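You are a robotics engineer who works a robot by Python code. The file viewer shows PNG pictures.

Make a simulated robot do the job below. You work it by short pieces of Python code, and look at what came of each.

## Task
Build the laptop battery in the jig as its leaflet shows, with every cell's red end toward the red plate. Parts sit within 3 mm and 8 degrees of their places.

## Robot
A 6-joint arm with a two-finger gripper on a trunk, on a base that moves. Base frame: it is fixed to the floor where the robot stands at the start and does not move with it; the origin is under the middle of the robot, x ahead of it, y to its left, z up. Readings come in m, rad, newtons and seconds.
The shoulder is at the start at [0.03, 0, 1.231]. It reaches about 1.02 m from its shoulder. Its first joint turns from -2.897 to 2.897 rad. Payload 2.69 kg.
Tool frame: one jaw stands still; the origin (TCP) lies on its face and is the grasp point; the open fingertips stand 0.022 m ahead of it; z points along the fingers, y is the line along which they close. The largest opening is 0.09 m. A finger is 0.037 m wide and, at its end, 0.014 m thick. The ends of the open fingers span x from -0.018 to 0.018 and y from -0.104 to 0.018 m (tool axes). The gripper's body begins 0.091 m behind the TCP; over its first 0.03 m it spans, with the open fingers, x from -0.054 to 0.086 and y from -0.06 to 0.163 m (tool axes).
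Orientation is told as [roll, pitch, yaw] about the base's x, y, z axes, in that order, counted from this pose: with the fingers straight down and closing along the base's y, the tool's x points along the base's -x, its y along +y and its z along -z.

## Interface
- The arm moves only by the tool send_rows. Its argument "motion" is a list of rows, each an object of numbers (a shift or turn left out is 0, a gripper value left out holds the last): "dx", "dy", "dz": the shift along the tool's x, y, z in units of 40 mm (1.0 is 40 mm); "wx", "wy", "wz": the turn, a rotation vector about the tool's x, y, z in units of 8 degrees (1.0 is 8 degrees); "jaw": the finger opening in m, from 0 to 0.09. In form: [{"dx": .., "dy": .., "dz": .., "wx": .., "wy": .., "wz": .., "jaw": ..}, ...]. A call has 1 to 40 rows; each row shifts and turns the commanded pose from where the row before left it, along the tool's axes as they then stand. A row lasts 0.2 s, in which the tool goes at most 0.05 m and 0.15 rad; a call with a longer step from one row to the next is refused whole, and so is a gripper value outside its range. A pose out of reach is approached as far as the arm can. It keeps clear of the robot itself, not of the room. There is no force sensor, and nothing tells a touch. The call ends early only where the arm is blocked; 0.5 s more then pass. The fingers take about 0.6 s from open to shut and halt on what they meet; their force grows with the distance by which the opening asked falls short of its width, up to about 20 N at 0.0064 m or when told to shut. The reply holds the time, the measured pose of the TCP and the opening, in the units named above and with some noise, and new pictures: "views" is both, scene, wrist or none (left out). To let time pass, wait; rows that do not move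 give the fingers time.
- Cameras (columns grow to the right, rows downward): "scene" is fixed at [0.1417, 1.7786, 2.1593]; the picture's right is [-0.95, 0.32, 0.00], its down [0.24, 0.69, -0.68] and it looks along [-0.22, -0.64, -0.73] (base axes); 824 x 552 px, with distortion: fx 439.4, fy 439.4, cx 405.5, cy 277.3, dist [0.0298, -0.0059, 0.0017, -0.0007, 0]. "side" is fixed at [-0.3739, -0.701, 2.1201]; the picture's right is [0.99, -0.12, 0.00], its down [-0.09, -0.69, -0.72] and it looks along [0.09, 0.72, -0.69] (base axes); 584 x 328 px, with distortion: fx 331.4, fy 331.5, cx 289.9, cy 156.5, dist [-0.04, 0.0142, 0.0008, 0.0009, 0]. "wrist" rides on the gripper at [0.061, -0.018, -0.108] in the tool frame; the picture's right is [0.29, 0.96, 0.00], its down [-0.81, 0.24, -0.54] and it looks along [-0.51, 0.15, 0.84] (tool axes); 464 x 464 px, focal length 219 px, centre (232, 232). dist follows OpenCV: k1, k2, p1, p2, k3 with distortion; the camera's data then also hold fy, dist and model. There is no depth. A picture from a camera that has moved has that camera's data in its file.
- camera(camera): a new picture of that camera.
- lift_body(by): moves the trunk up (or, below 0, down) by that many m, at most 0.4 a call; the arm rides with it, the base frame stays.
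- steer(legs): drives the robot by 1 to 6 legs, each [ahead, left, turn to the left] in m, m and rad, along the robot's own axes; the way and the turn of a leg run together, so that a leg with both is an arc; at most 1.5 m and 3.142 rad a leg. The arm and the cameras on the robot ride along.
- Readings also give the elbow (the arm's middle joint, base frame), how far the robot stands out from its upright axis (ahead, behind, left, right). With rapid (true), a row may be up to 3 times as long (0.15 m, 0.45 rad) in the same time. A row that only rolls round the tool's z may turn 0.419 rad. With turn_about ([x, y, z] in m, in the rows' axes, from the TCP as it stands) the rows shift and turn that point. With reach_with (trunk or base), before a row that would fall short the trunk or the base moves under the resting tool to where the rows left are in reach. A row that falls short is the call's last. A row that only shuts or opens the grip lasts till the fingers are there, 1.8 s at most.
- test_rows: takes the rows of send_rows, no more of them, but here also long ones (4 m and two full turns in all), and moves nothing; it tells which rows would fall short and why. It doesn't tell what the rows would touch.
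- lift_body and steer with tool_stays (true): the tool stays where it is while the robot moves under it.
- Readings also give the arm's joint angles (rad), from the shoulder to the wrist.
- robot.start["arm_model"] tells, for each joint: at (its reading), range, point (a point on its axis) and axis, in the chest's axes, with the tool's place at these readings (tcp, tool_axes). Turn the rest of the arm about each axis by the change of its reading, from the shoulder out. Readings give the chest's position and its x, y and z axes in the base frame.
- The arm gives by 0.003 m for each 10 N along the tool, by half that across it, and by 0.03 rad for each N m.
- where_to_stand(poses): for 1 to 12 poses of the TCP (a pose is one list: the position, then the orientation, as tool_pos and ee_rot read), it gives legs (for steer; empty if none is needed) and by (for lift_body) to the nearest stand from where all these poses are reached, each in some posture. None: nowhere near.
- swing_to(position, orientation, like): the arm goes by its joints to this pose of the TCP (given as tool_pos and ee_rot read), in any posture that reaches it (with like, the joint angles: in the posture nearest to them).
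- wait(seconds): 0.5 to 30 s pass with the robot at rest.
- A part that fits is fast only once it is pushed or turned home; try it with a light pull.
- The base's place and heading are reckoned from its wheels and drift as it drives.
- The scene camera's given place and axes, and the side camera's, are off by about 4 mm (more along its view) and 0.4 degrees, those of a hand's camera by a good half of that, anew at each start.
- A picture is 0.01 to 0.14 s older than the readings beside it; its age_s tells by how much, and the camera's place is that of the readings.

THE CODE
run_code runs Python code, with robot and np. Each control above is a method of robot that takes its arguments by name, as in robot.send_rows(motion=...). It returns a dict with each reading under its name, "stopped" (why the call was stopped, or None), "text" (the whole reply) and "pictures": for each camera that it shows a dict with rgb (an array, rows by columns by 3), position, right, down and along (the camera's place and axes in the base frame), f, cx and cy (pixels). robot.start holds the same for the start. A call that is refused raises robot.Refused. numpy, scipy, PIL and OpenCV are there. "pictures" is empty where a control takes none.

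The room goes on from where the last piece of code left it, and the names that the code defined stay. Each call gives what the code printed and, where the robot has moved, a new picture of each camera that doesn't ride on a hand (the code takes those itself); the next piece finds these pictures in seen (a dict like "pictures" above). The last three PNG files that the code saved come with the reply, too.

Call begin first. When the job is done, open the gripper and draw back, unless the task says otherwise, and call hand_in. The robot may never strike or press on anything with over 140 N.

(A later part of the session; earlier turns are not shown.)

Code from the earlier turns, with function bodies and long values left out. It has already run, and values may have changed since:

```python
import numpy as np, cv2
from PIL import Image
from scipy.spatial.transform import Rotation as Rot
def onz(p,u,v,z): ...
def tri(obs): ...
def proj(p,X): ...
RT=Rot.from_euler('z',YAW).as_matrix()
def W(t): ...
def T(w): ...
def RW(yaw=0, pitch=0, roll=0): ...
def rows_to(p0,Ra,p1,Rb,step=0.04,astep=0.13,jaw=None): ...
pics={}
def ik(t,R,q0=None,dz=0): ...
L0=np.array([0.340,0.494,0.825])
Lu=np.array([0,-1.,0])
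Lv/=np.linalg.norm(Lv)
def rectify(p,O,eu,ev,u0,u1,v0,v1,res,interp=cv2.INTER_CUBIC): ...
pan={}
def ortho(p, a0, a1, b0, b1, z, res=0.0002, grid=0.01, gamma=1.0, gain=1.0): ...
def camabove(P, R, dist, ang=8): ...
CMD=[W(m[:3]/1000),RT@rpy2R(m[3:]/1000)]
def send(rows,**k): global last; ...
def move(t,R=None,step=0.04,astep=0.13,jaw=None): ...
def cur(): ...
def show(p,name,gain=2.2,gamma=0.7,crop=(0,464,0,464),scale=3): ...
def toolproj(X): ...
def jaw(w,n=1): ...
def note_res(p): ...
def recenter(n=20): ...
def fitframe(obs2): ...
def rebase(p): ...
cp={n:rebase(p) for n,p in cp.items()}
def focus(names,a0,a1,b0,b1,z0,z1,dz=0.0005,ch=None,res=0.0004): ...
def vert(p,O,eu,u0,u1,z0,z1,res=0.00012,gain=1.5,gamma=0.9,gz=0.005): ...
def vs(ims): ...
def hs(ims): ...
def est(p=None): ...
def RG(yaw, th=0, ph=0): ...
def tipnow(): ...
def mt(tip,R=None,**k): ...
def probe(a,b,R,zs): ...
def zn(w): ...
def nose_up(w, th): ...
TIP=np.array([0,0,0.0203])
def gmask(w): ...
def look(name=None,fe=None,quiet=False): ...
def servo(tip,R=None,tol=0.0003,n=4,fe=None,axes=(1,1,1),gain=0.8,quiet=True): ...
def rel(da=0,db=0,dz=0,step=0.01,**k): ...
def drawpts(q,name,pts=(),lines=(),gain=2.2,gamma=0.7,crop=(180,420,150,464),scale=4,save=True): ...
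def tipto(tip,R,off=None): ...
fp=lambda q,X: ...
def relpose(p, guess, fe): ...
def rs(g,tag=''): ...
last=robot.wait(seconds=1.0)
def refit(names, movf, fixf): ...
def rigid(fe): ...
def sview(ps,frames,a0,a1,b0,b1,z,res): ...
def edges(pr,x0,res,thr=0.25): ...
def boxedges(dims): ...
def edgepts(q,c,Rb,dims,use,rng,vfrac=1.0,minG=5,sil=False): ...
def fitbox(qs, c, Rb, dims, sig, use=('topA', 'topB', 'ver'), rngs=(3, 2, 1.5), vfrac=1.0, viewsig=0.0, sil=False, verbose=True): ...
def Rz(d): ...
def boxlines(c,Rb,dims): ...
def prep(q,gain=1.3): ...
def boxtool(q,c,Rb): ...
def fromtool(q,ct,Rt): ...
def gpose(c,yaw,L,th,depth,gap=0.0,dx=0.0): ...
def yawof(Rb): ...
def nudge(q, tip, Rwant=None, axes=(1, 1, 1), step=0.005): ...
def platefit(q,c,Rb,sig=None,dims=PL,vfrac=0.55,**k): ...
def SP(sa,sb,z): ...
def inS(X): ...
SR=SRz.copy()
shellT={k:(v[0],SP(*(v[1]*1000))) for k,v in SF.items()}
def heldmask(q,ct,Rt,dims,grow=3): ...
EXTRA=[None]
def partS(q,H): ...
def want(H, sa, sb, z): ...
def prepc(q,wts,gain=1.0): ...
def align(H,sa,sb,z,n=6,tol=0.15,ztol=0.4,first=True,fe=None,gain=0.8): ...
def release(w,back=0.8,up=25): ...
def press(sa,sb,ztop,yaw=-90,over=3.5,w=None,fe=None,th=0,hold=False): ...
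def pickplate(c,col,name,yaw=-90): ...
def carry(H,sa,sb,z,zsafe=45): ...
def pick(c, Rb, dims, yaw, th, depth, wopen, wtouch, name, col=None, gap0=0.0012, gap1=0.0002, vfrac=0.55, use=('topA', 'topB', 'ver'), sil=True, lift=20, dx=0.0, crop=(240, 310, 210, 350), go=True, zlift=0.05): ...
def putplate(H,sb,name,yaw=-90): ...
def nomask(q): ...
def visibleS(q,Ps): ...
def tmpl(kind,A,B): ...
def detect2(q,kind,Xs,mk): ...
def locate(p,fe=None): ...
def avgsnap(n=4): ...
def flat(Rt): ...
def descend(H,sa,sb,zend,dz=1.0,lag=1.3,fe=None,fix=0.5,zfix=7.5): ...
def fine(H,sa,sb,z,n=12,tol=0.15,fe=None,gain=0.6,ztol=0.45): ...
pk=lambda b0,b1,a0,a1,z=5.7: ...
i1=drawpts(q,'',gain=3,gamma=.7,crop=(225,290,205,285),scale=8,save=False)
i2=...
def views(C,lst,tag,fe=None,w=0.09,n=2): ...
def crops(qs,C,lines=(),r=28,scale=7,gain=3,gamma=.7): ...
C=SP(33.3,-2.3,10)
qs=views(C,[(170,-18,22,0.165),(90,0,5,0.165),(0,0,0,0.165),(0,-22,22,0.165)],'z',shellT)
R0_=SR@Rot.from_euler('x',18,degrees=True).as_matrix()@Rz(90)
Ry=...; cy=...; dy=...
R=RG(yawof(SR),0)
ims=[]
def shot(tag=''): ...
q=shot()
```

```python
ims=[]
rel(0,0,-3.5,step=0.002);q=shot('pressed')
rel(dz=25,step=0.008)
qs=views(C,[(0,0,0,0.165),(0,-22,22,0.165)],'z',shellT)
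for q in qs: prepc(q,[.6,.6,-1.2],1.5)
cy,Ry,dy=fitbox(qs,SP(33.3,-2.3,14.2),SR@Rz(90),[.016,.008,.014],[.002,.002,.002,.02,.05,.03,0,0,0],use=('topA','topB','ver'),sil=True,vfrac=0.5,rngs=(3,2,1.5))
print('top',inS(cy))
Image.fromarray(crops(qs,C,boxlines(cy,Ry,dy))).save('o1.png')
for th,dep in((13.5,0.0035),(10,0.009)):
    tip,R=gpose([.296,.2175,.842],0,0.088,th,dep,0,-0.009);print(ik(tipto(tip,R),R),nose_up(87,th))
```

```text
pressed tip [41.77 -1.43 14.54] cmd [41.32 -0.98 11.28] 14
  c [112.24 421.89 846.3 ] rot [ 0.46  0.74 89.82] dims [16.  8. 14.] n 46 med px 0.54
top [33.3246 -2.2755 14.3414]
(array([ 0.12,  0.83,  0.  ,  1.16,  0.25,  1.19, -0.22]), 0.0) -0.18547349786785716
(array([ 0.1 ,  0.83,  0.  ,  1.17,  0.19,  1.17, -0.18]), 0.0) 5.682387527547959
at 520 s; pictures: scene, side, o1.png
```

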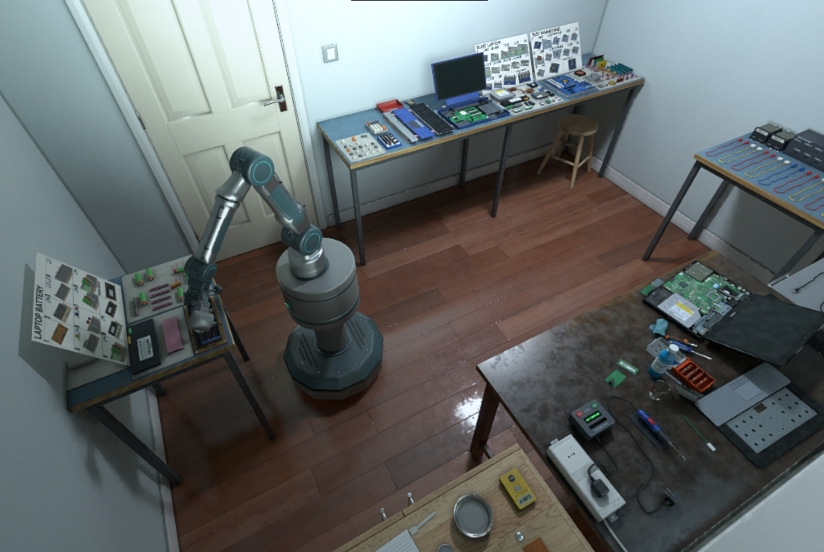

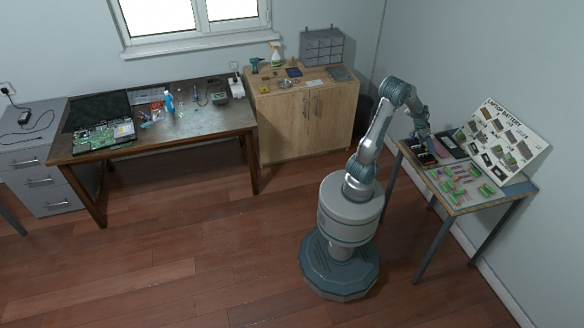

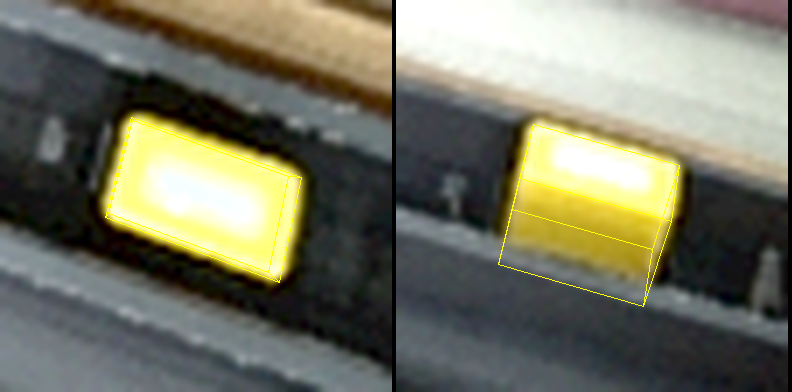

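```python
C=np.array([.296,.2175,.836])
move([0.2,0.3,0.92],RG(30))
qs=views(C,[(80,-10,12,0.17),(0,0,-3,0.17),(0,-25,15,0.17)],'b',{})
for q in qs: prep(q)
cb,Rb_,db=fitbox(qs+[prep(cp[n]) for n in ('t2','t11','t14','t19','ob1','ob3')],[.296,.2175,.8415],Rz(90),[.088,.0016,.0165],[.002,.002,.002,.01,.003,.02,.001,0,0],use=('topA','topB','ver'),sil=True,vfrac=0.6,viewsig=0.0004)
i1=vert(qs[2],(0.2955,0),[0,-1,0],-0.275,-0.16,0.818,0.85)
i2=np.array(ortho(qs[0],0.283,0.309,0.16,0.275,0.828,res=0.00012,gain=1.5))
i3=np.array(ortho(cp['t19'],0.283,0.309,0.16,0.275,0.828,res=0.00012,gain=1.5))
Image.fromarray(vs([i1,i2,i3])).save('o1.png');print([T(q['position']) for q in (qs[0],cp['t19'])])
```

```text
c [296.26 216.99 840.02] rot [ 0.33 -0.15 90.12] dims [88.99  1.6  16.5 ] n 375 med px 0.12
[array([0.2768, 0.1558, 0.997 ]), array([0.2433, 0.2168, 1.0398])]
at 528 s; pictures: scene, side, o1.png
```

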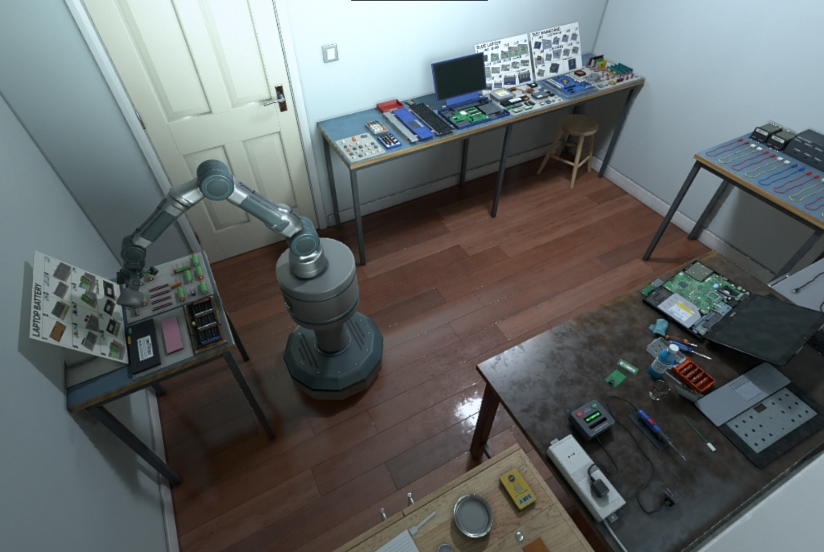

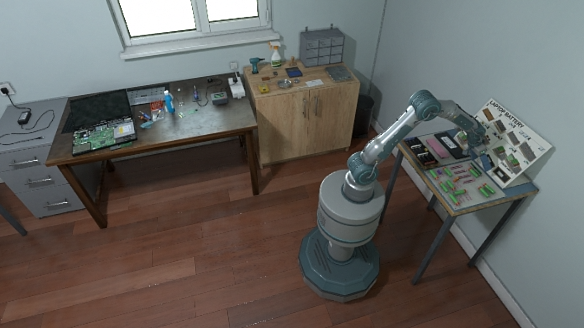

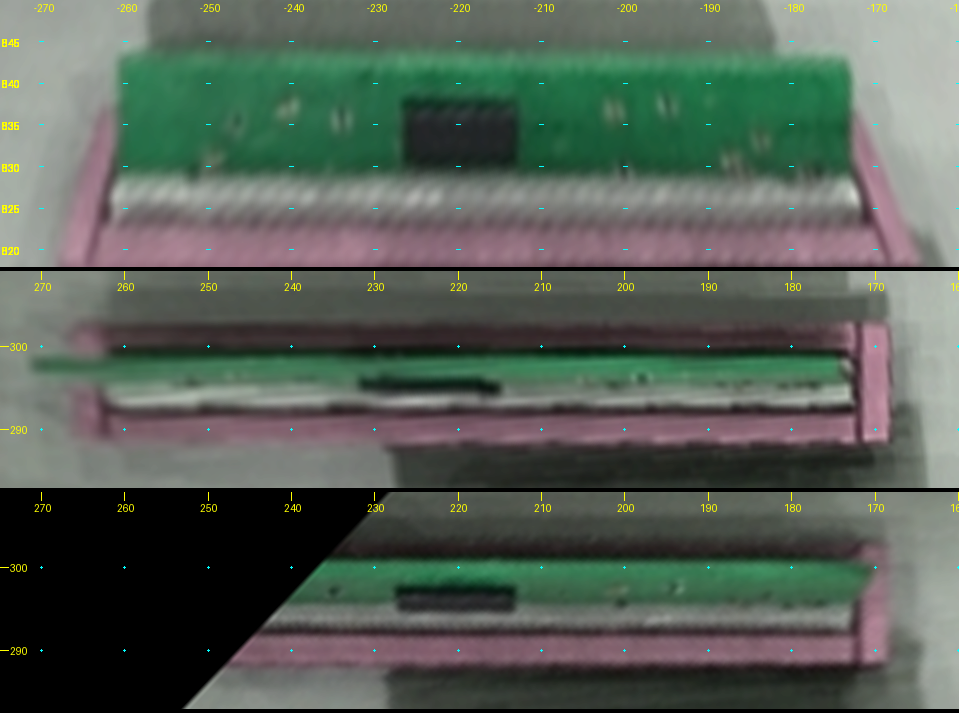

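```python
a=robot.start['pictures']['scene']['rgb'][240:385,20:150];b=seen['scene']['rgb'][240:385,20:150]
Image.fromarray(hs([cv2.resize(x,None,fx=5,fy=5,interpolation=cv2.INTER_CUBIC) for x in(a,b)])).save('o1.png')
for n in ('b0','b1','b2'):
    q=cp[n];print(n,(q['tip']*1000).round(1),(T(q['cmd'][0])-q['tp'])*1000,'jaw outer',((q['tp']+q['tR']@[0,-0.113,-0.008])*1000).round(1))
show(cp['b0'],'o2',gain=1.3,gamma=1,scale=2);show(cp['b2'],'o3',gain=1.3,gamma=1,scale=2)
```

```text
b0 [270.1 240.5 877.7] [-0.4558  0.6644  0.1678] jaw outer [380.7 216.4 905.4]
b1 [358.3 250.3 881. ] [ 7.2194 -2.843  -3.5257] jaw outer [358.8 137.4 909.5]
b2 [298.  246.8 875.3] [-1.7258  0.6715  0.4306] jaw outer [285.8 133.8 900.9]
at 528 s; pictures: o1.png, o2.png, o3.png
```

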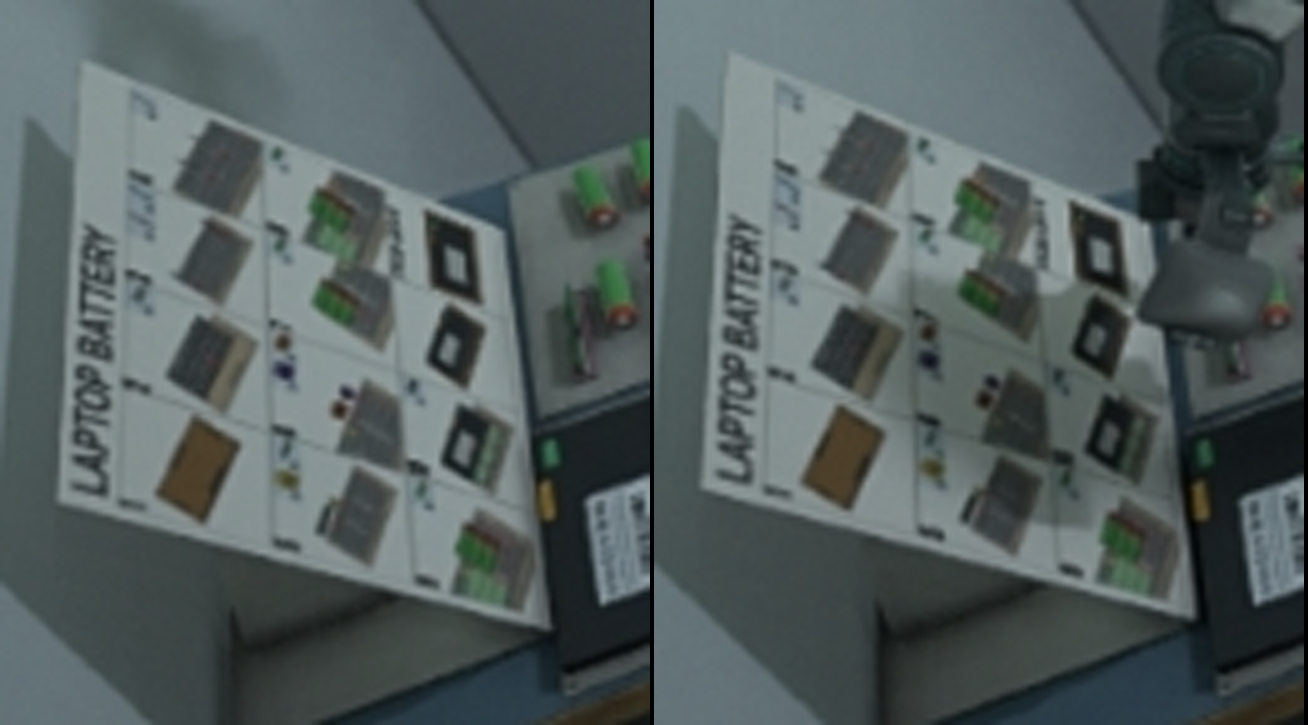

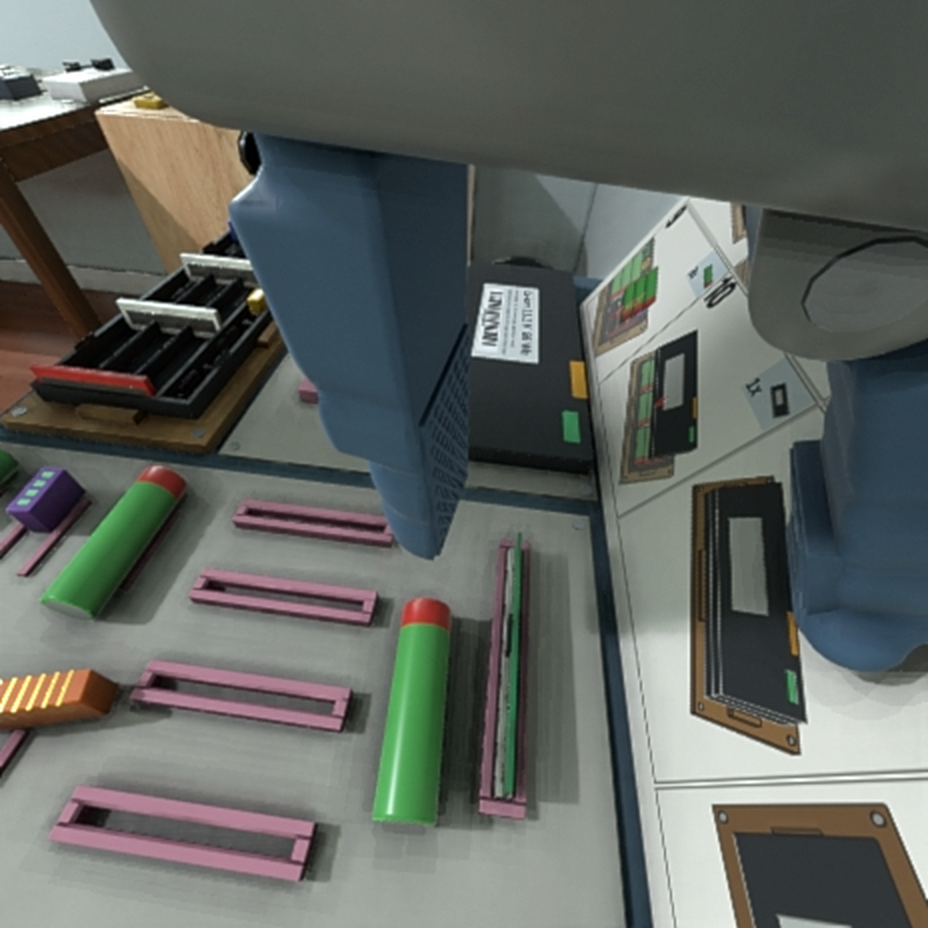

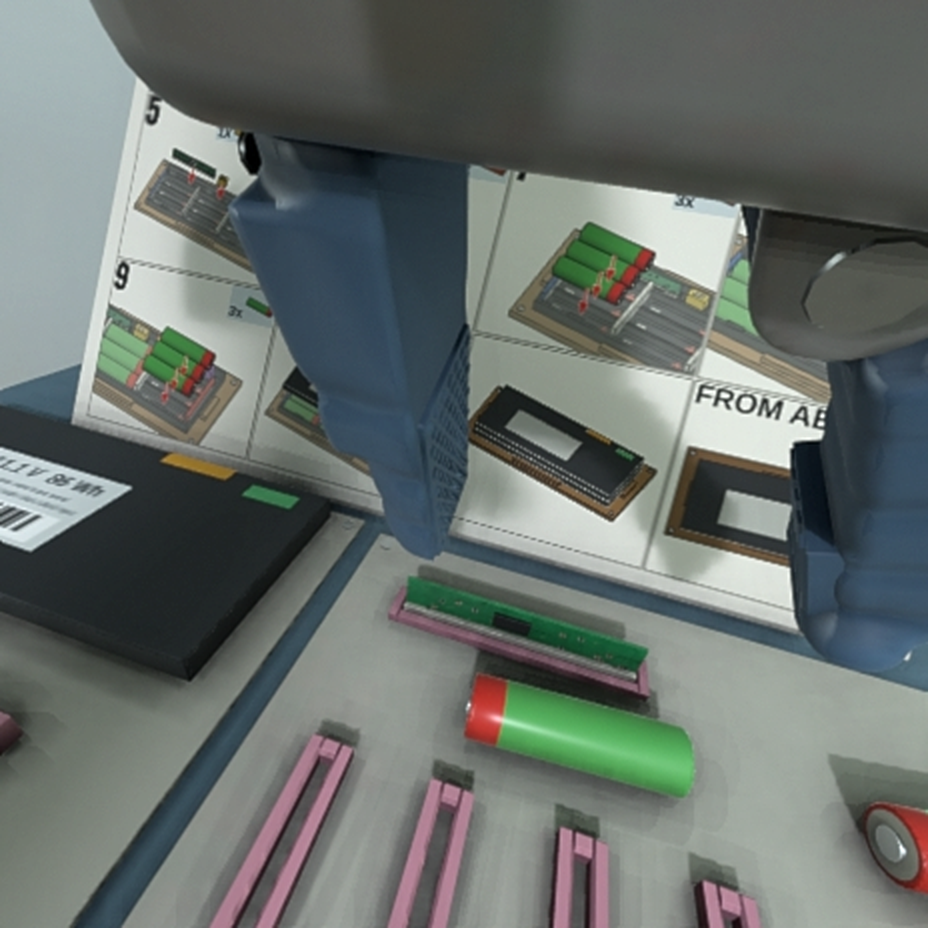

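```python
def Fq(q,U,V): return (q,464-U/2,464-V/2)
for nm,o in dict(bl=[(cp['b2'],74,425)],e1=[(cp['b2'],640,587)],e2=[(cp['b2'],795,627)],e3=[(cp['b0'],605,530)],e4=[(cp['b0'],650,920)]).items():
    print(nm,T(onz(*Fq(*o[0]),0.825)))
X,e=tri([Fq(cp['b2'],646,567),Fq(cp['b0'],655,783)]);print('line 11/12 bottom',T(X),e)
X,e=tri([Fq(cp['b2'],246,456),Fq(cp['b0'],601,378)]);print('line 9/10 bottom',T(X),e)
def gpts(w):
    ang=np.arcsin((42-w*1000)/92);c,s_=np.cos(ang),np.sin(ang)
    P_=[[x,y,z] for x in(-19,19) for y,z in((0,22),(10,22),(19,14),(19,-90))]
    P_+=[[x,-48.5+c*y+s_*z,-80.5-s_*y+c*z] for x in(-22,22) for y,z in((6.5,92),(0,98),(-12,96),(-22,92),(-24,0))]
    P_+=[[x,y,z] for x in(-54,54) for y in(-62,22) for z in(-91,-150)]+[[88,y,z] for y in(-42,8) for z in(-91,-135)]+[[x,y,z] for x in(-45,45) for y in(95,180) for z in(-91,-190)]
    return np.array(P_)/1000
LA=0.340
def clearance(t,R,w):
    X=t+gpts(w)@(RT.T@R).T
    m=(X[:,1]>0.05)&(X[:,1]<0.51)&(X[:,2]<1.10)
    dl=((LA+(X[:,2]-0.825)*0.59-X[:,0])*0.86)[m].min() if m.any() else 1
    return dl,X[18:,2].min()-0.86
def move(t,R=None,step=0.04,astep=0.13,jaw=None,margin=0.003):
    R=CMD[1] if R is None else R;t=np.array(t,float);t0=cur();rv=Rot.from_matrix(CMD[1].T@R).as_rotvec()
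    for f_ in np.linspace(0.05,1,20):
        for w in {last['width'],last['width'] if jaw is None else jaw}:
            dl,dt=clearance(t0+f_*(t-t0),CMD[1]@Rot.from_rotvec(rv*f_).as_matrix(),w)
            if dl<margin or dt<0: raise RuntimeError('path too near: leaflet %.3f table %.3f at %.2f'%(dl,dt,f_))
    return send(rows_to(CMD[0],CMD[1],W(t),R,step,astep,jaw))
for n in('b0','b1','b2'): print(n,clearance(T(cp[n]['cmd'][0]),cp[n]['cmd'][1],0.09))
tip,R=gpose([.296,.2175,.841],0,0.088,13,0.0035,0,-0.009);print(clearance(tipto(tip,R),R,0.09))
```

```text
bl [0.3454 0.4804 0.825 ]
e1 [0.3432 0.1668 0.825 ]
e2 [0.3453 0.1008 0.825 ]
e3 [0.3384 0.2809 0.825 ]
e4 [0.3382 0.151  0.825 ]
line 11/12 bottom [0.3326 0.176  0.8495] [0.0039, 0.0039]
line 9/10 bottom [0.3349 0.3601 0.8498] [0.0044, 0.0044]
b0 (np.float64(0.0061230387433449), np.float64(0.1121910226781393))
b1 (np.float64(-0.012852330393858531), np.float64(0.12876702090827774))
b2 (np.float64(0.051244758932064594), np.float64(0.079409629883604))
(np.float64(0.01465214122034131), np.float64(0.07200042284127706))
at 528 s; pictures: none, as the robot has not moved
```

```python
BD=np.array([.0884,.0016,.016])
move(cur()+[-0.02,0,0.02])
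H=pick(np.array([.2961,.2172,.841]),Rz(90),BD,0,13,0.0036,0.09,0.0855,'o1',col=([-1,1.6,-0.6],1.5),gap0=0.0012,gap1=0.0002,vfrac=0.6,dx=-0.009,crop=(245,345,200,410))
```

```text
k tip [305.4 264.3 843.8] cmd [305.1 263.4 845. ] rot err [ 0.28 -0.1   0.05] nf 0 w 0.0897
  c [296.27 217.63 841.  ] rot [ 0.   -0.   89.86] dims [88.4  1.6 16. ] n 54 med px 0.12
k tip [306.3 262.6 837.3] cmd [305.1 263.  838.2] rot err [0.13 0.11 0.23] nf 0 w 0.0897
  c [296.97 216.47 841.  ] rot [ 0.   -0.   89.84] dims [88.4  1.6 16. ] n 49 med px 0.11
k tip [305.  262.3 838.1] cmd [304.8 262.  838.2] rot err [0.09 0.04 0.31] nf 0 w 0.0897
k tip [306.6 262.7 838.7] cmd [304.8 262.  838.2] rot err [0.02 0.26 0.27] nf 0 w 0.0853
tip z [837.3 838.1 838.7 838.7]
k tip [304.7 261.9 858.4] cmd [304.8 262.  858.2] rot err [0.16 0.23 0.39] nf 0 w 0.0853
  c [295.8  217.34 861.25] rot [-0.03 -0.15 90.04] dims [88.4  1.6 16. ] n 41 med px 0.06
in tool [  9.1135 -42.8086   7.6614]
at 536 s; pictures: scene, side, o1.png
```

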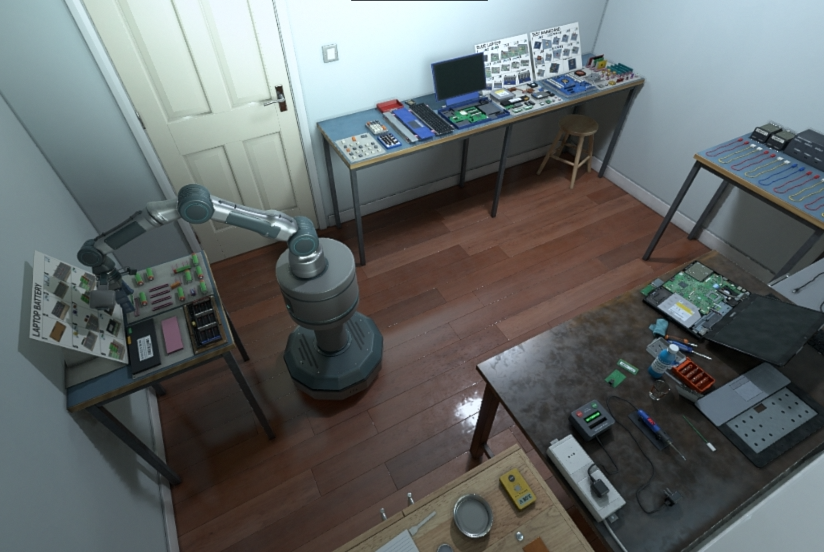

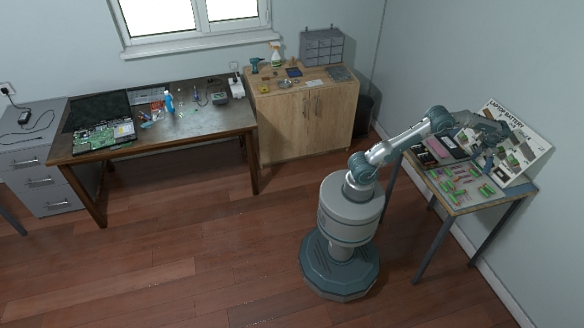

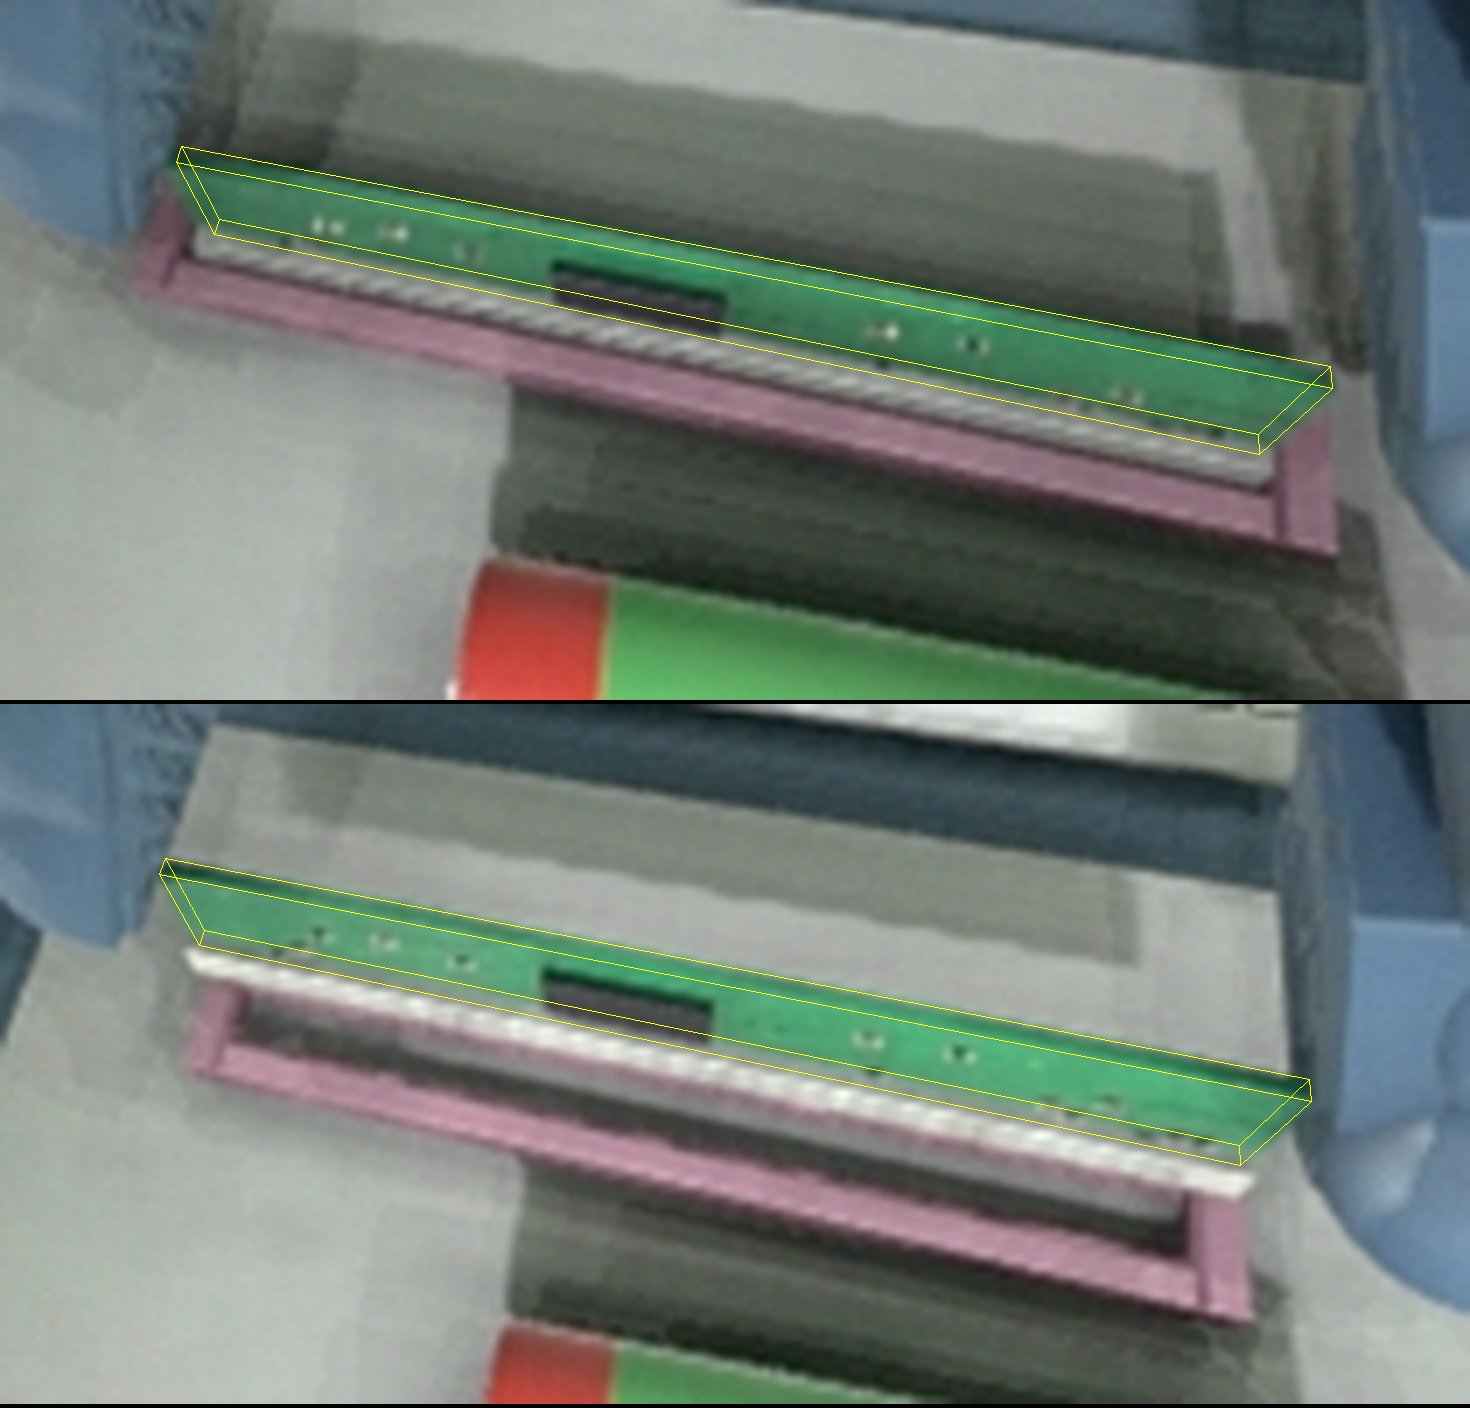

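```python
H['yaw']=90;H['R']=flat(H['R'])
def RH(H): return SR@Rot.from_euler('x',H.get('tilt',0),degrees=True).as_matrix()@Rz(H['yaw'])
def partS(q,H):
    c,Rb=fromtool(q,H['c'],H['R']);bot=c-Rb[:,2]*H['d'][2]
    return inS(bot),Rot.from_matrix(RH(H).T@Rb).as_euler('xyz',degrees=True)
def want(H,sa,sb,z):
    Rb=RH(H);tR=Rb@H['R'].T;c=SP(sa,sb,z)+Rb[:,2]*H['d'][2]
    return c-tR@H['c']+tR@TIP,RT@tR
EXTRA[0]=heldmask(None,H['c'],H['R'],[.089,.006,.016])
rel(-10,0,10);carry(H,33.2,57.7,12)
q=align(H,33.2,57.7,12,fe=shellT,n=2)
q=nomask(prep(locate(avgsnap(4),shellT)))
c2,R2=fromtool(q,H['c'],H['R'])
FD=np.array([.0884,.0054,.003])
c3,R3,d3=fitbox([prepc(q,[1,0,0],1)],c2-R2[:,2]*0.013,R2,FD,[.001,.001,0,0,0,.005,.001,0,0],use=('botA','topB'),rngs=(2,1.2))
print('foot minus board',inS(c3)-inS(c2),partS(q,H))
drawpts(q,'o1',lines=boxlines(c3,R3,d3)+boxlines(c2,R2,BD)[:1],gain=2.2,gamma=.7,crop=(245,345,200,410),scale=7);
```

```text
aligned [33.2  57.16 12.32] rot [ 0.06 -0.19 -0.04] nf 7 rms 0.22 tries 2
  c [111.68 481.25 847.28] rot [ 0.06 -0.19 89.5 ] dims [88.92  5.4   3.  ] n 46 med px 0.04
foot minus board [ -0.8053  -0.0121 -12.9995] (array([33.2008, 57.1512, 12.3247]), array([ 0.058 , -0.1938, -0.0451]))
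at 543 s; pictures: scene, side, o1.png
```

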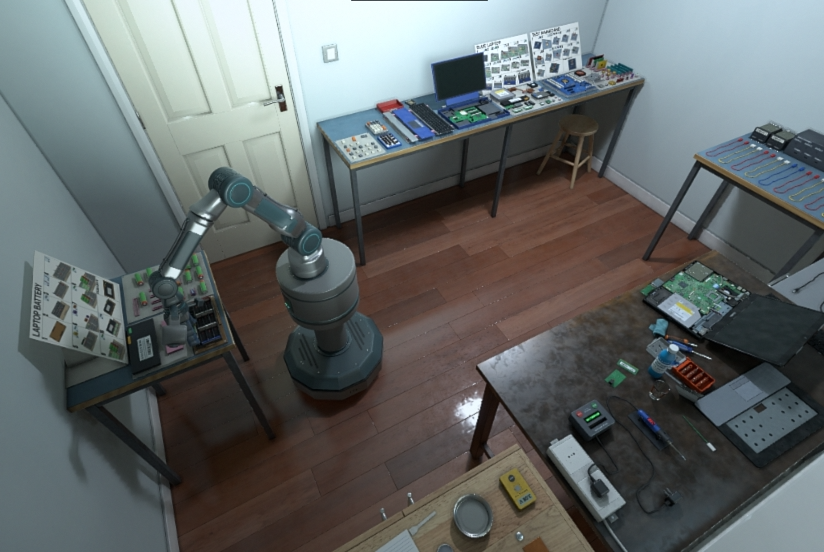

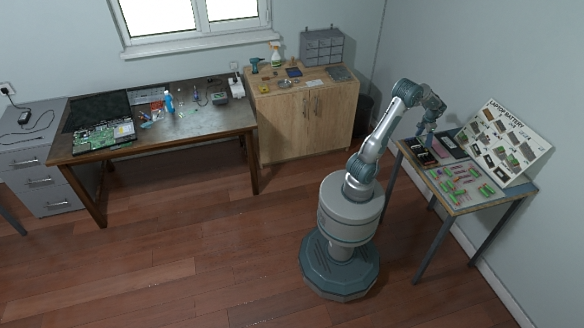

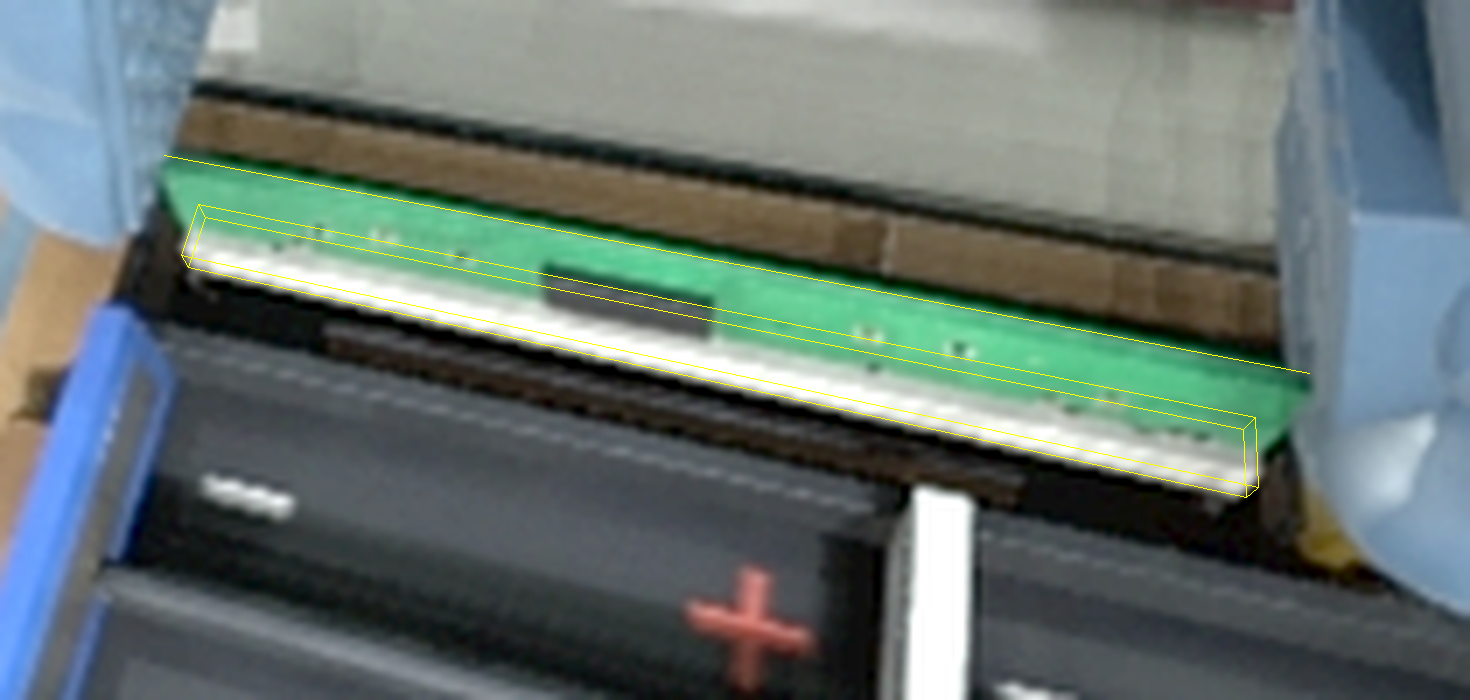

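```python
def ends(q,H):
    c,Rb=fromtool(q,H['c'],H['R']);bot=c-Rb[:,2]*H['d'][2];return inS(bot+Rb[:,0]*H['d'][0]/2).round(2),inS(bot-Rb[:,0]*H['d'][0]/2).round(2)
q=align(H,33.4,57.75,8.6,fe=shellT,n=4,tol=0.2,gain=0.6)
for tl in(-1.2,-2.0,-2.8,-3.6,-4.4):
    H['tilt']=tl;z=8.4+44.2*np.sin(np.radians(tl))
    tip,Rw=want(H,33.4,57.7,z);nudge(q,tip,Rw)
    q=look('k',fe=shellT,quiet=True);b,e=partS(q,H);print(tl,'want',round(z,2),b.round(2),e.round(2),ends(q,H),q['nf'],last['width'])
    if b[2]-z>1.2 or abs(e[1])>0.6: print('lag');break
drawpts(q,'o1',lines=boxlines(*fromtool(q,H['c'],H['R']),BD)[:1],gain=2.2,gamma=.7,crop=(245,345,200,410),scale=7);
```

```text
aligned [33.24 57.76  8.78] rot [ 0.2  -0.09 -0.07] nf 7 rms 0.23 tries 4
-1.2 want 7.47 [32.75 57.87  7.23] [-0.08  0.11 -0.02] (array([ 32.77, 102.06,   6.22]), array([32.73, 13.68,  8.24])) 7 0.0853
-2.0 want 6.86 [34.28 58.32  7.23] [ 0.02 -0.18 -0.13] (array([ 34.39, 102.5 ,   5.82]), array([34.18, 14.15,  8.63])) 6 0.0853
-2.8 want 6.24 [34.05 57.37  5.59] [0.11 0.21 0.44] (array([ 33.71, 101.51,   3.27]), array([34.38, 13.24,  7.91])) 7 0.0853
-3.6 want 5.62 [33.73 57.89  5.22] [-0.1  -0.35 -0.24] (array([ 33.92, 102.02,   2.72]), array([33.55, 13.76,  7.73])) 7 0.0853
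-4.4 want 5.01 [33.56 57.15  5.83] [-0.23  0.1  -0.29] (array([ 33.78, 101.22,   2.36]), array([33.34, 13.09,  9.3 ])) 6 0.0853
at 548 s; pictures: scene, side, o1.png
```

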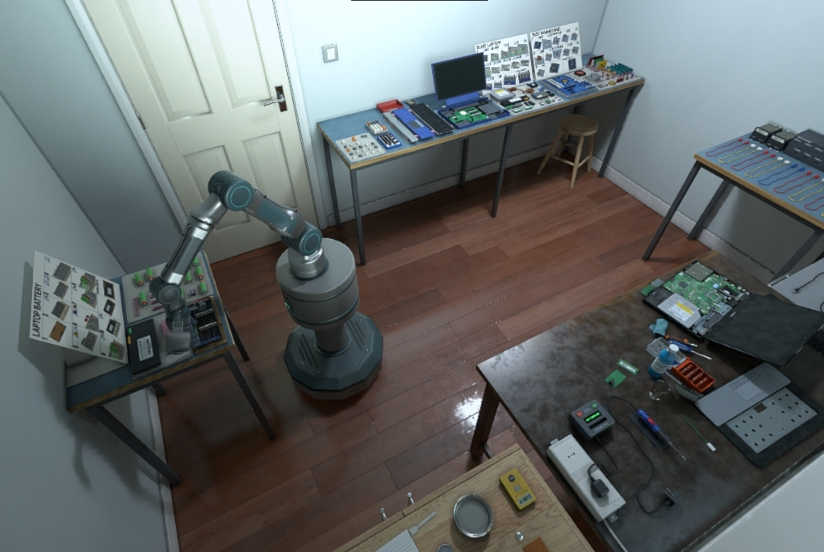

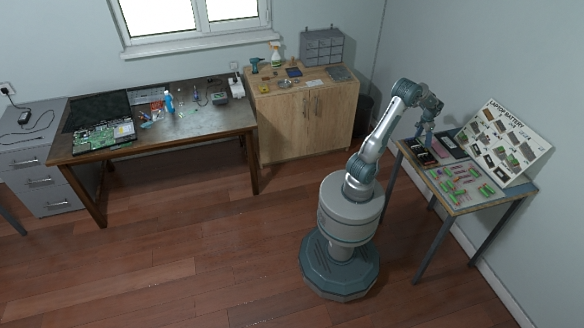

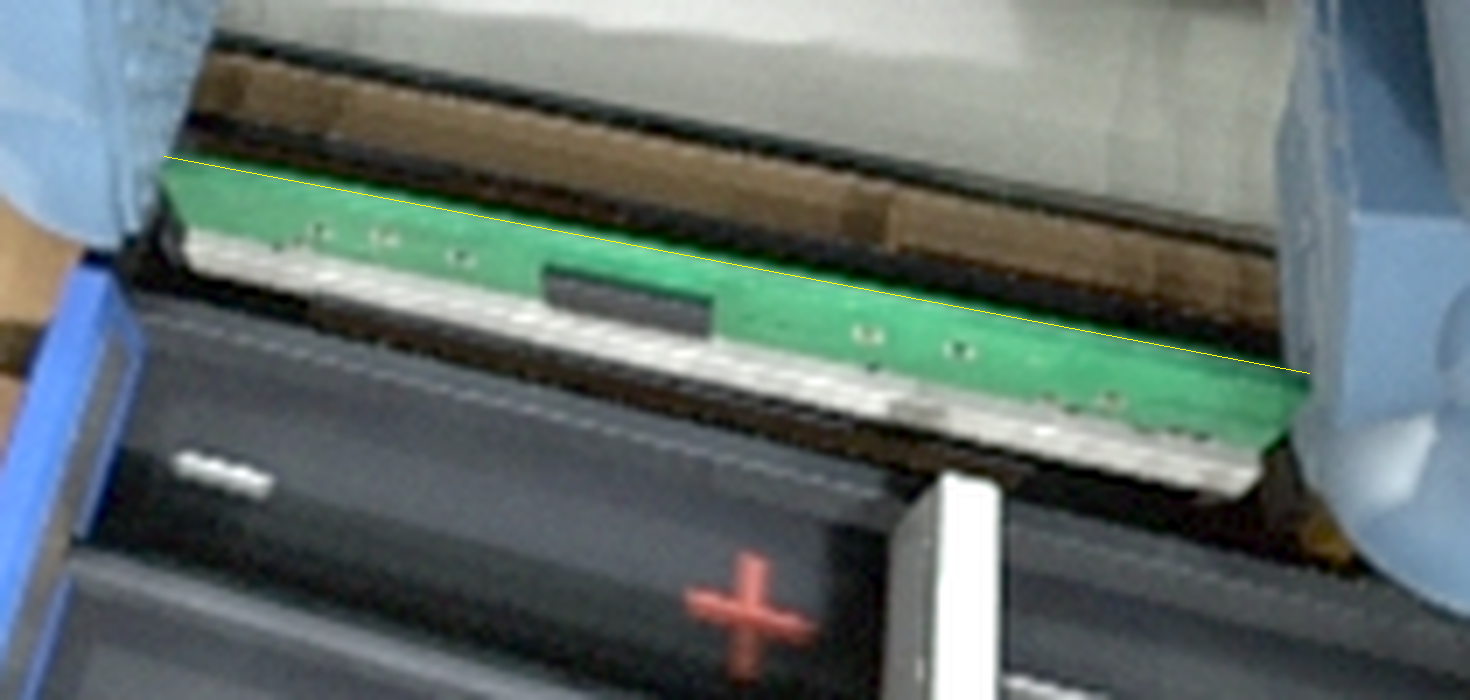

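```python
rel(-0.1,0.6,-1.3);q=look('k',fe=shellT,quiet=True);print(ends(q,H))
l,r_=ends(q,H)
if l[1]<101.5: rel(0,0.7*(101.8-l[1]),0);q=look('k',fe=shellT,quiet=True);print(ends(q,H))
jaw(0.09,2);EXTRA[0]=None
q=look('k',fe=shellT,quiet=True)
i1=drawpts(q,'',lines=boxlines(SP(33.3,57.65,16.2),SR@Rz(90),BD)[:1],gain=2.2,gamma=.7,crop=(245,345,200,410),scale=6,save=False)
rel(0,0.5,0);rel(dz=25,step=0.005)
C=SP(33.3,57.65,10)
qs=views(C,[(0,0,0,0.175),(0,-22,22,0.175)],'z',shellT)
for q in qs: prepc(q,[-1,1.6,-0.6],1.5)
cb,Rb_,db=fitbox(qs,SP(33.3,57.65,16.2),SR@Rz(90),BD,[.002,.002,.003,.0,.05,.02,0,0,0],use=('topA','ver'),sil=True,vfrac=0.4,rngs=(4,2,1.5));print('top',inS(cb))
Image.fromarray(vs([i1,crops(qs,C,boxlines(cb,Rb_,db)[:1],r=80,scale=4,gain=2.2)])).save('o1.png')
```

```text
(array([ 33.66, 101.49,   0.94]), array([33.58, 13.42,  8.52]))
(array([ 33.57, 101.72,   1.43]), array([33.47, 13.61,  8.67]))
  c [112.83 482.4  850.25] rot [ 0.    0.01 89.68] dims [88.4  1.6 16. ] n 84 med px 0.1
top [33.5571 58.2386 18.2983]
at 553 s; pictures: scene, side, o1.png
```

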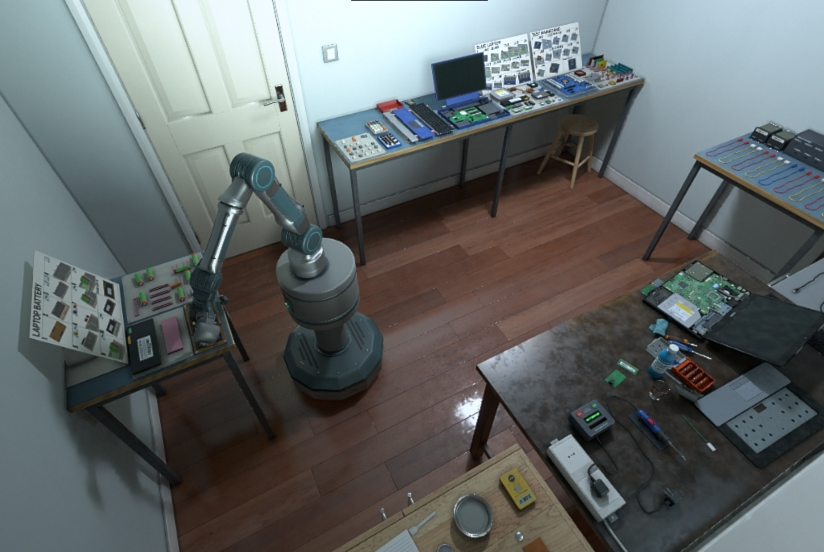

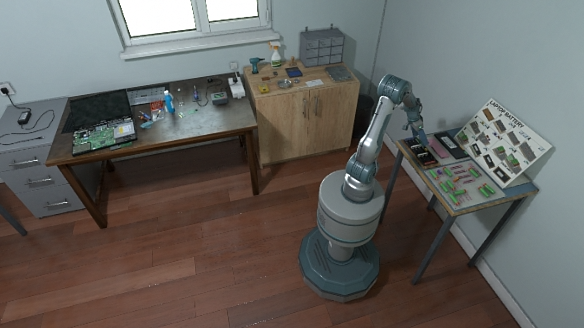

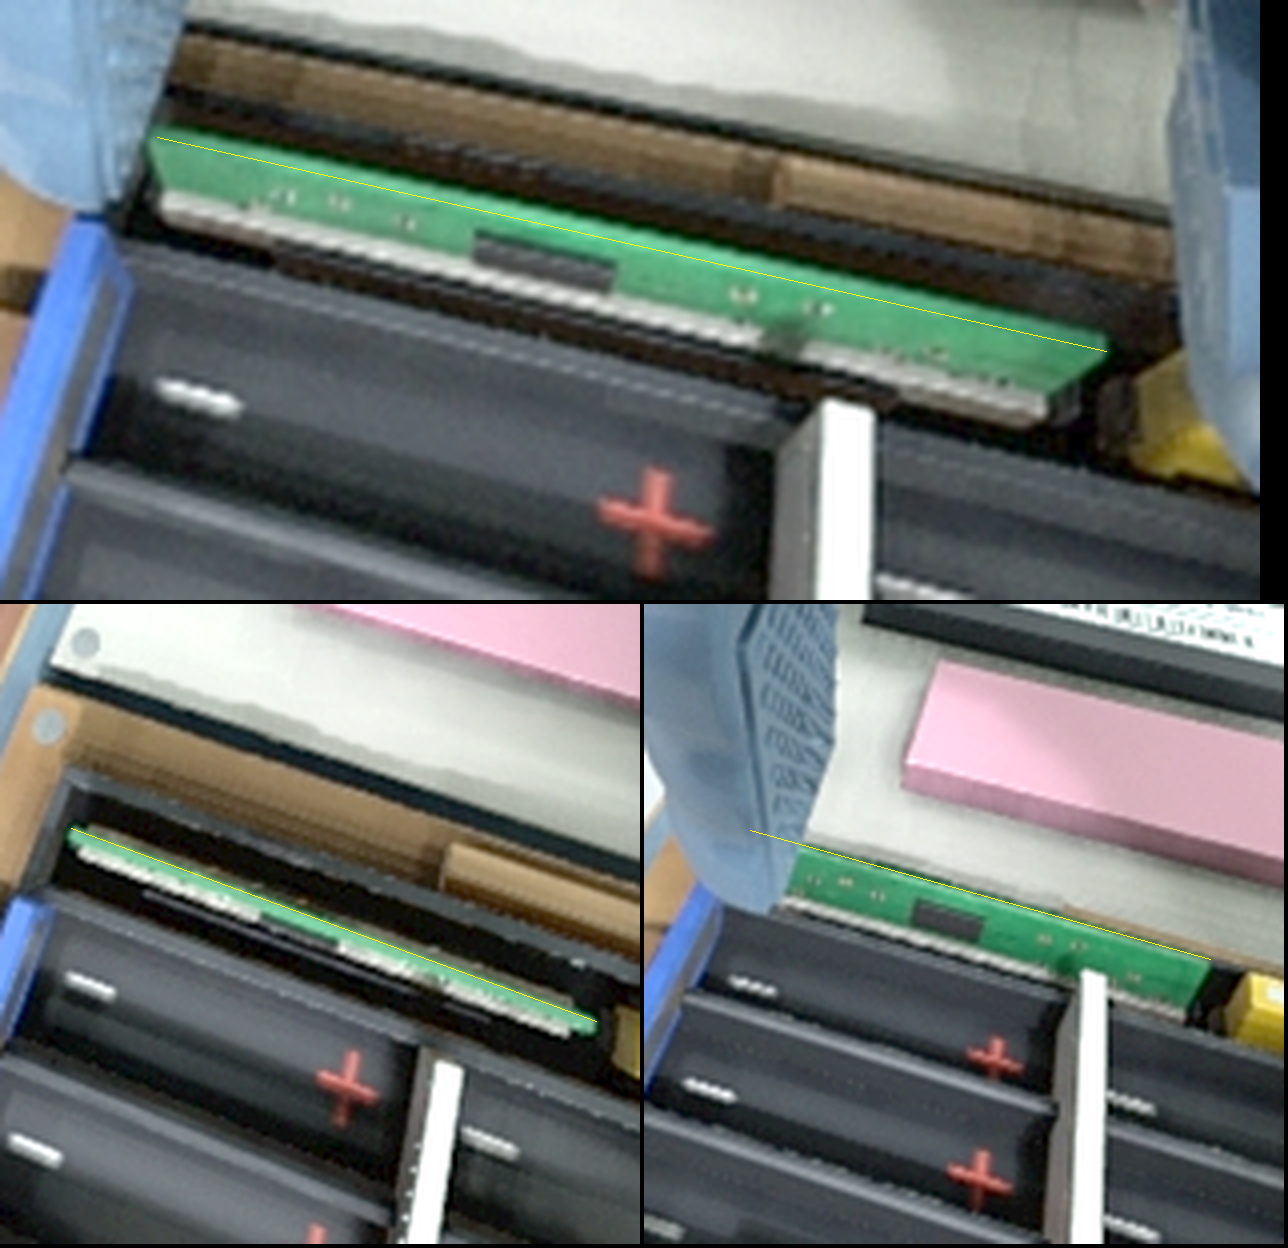

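```python
for sb in(58,85,30):
    press(43,sb,17.5,yaw=0,over=4,w=0.08,fe=shellT)
rel(dz=12)
qs=views(C,[(0,0,0,0.175),(0,-22,22,0.19)],'z',shellT)
for q in qs: prepc(q,[-1,1.6,-0.6],1.5)
cb,Rb_,db=fitbox(qs,SP(33.3,57.65,17),SR@Rz(90),BD,[.002,.002,.003,.0,.05,.02,0,0,0],use=('topA','ver'),sil=True,vfrac=0.4,rngs=(4,2,1.5));print('top',inS(cb))
i1=vert(qs[1],(SP(32.5,0,0)[0],0),[0,-1,0],-0.535,-0.41,0.828,0.858,gain=2)
Image.fromarray(i1).save('o1.png')
```

```text
pressed: tip at z 17.65 (nominal top 17.5), nf 10
pressed: tip at z 17.42 (nominal top 17.5), nf 7
pressed: tip at z 17.61 (nominal top 17.5), nf 12
  c [112.84 481.8  850.4 ] rot [-0.   -0.18 89.71] dims [88.4  1.6 16. ] n 86 med px 0.1
top [33.5647 57.6372 18.4403]
at 567 s; pictures: scene, side, o1.png
```

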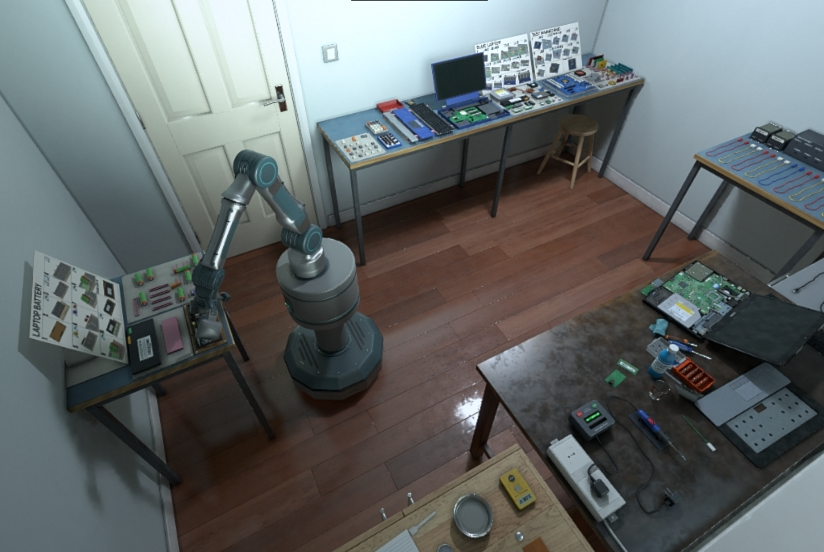

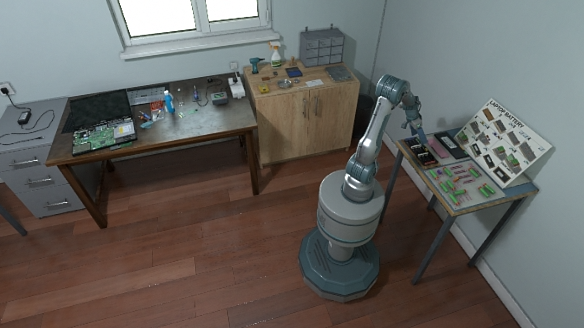

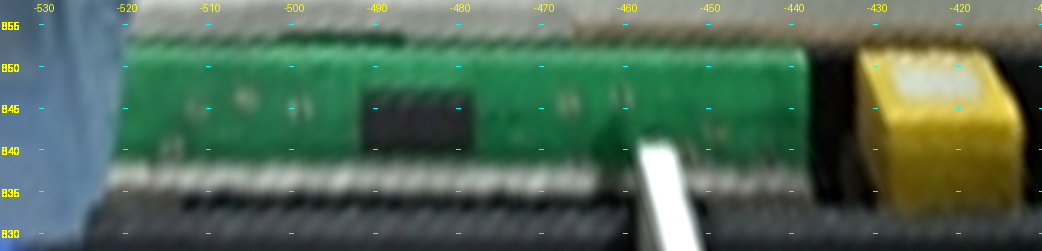

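```python
rel(dz=25,step=0.02)
Co=np.array([.1446,.1793,.834]);Cp=np.array([.0892,.2524,.834])
qo=views(Co,[(105,-20,22,0.17),(15,0,0,0.17),(-75,-20,22,0.17)],'or',{})
qp=views(Cp,[(-85,0,0,0.17),(5,-15,22,0.17),(95,-15,22,0.17),(150,-15,22,0.17)],'pu',{})
co,Ro,do=fitbox([prep(q) for q in qo],[.1446,.1793,.841],Rz(15.75),[.036,.010,.016],[.002,.002,.002,.002,.002,.05,.001,.001,.0005],use=('topA','topB','ver','botA'),viewsig=0.0004,sil=True)
cu,Ru,du=fitbox([prep(q) for q in qp],[.0892,.2524,.841],Rz(95.5),[.024,.010,.016],[.002,.002,.002,.002,.002,.05,.001,.001,.0005],use=('topA','topB','ver'),vfrac=0.8,viewsig=0.0004,sil=True)
lf=rectify(pics['P6'] ,L0,Lu,Lv,0.15,0.21,0.15,0.185,0.0001) if False else None
Image.fromarray(vs([crops(qo,Co,r=36,scale=6,gain=1.4,gamma=.9),crops(qp,Cp,r=28,scale=6,gain=1.6,gamma=.8),cv2.resize(pan[6][10:150,330:690],None,fx=2,fy=2,interpolation=cv2.INTER_CUBIC)])).save('o1.png')
```

```text
c [144.45 179.62 841.07] rot [-0.02  0.01 15.76] dims [35.85  8.99 16.63] n 141 med px 0.19
  c [ 89.21 252.96 839.98] rot [-0.02  0.01 95.93] dims [23.82  9.83 16.  ] n 102 med px 0.23
at 588 s; pictures: scene, side, o1.png
```

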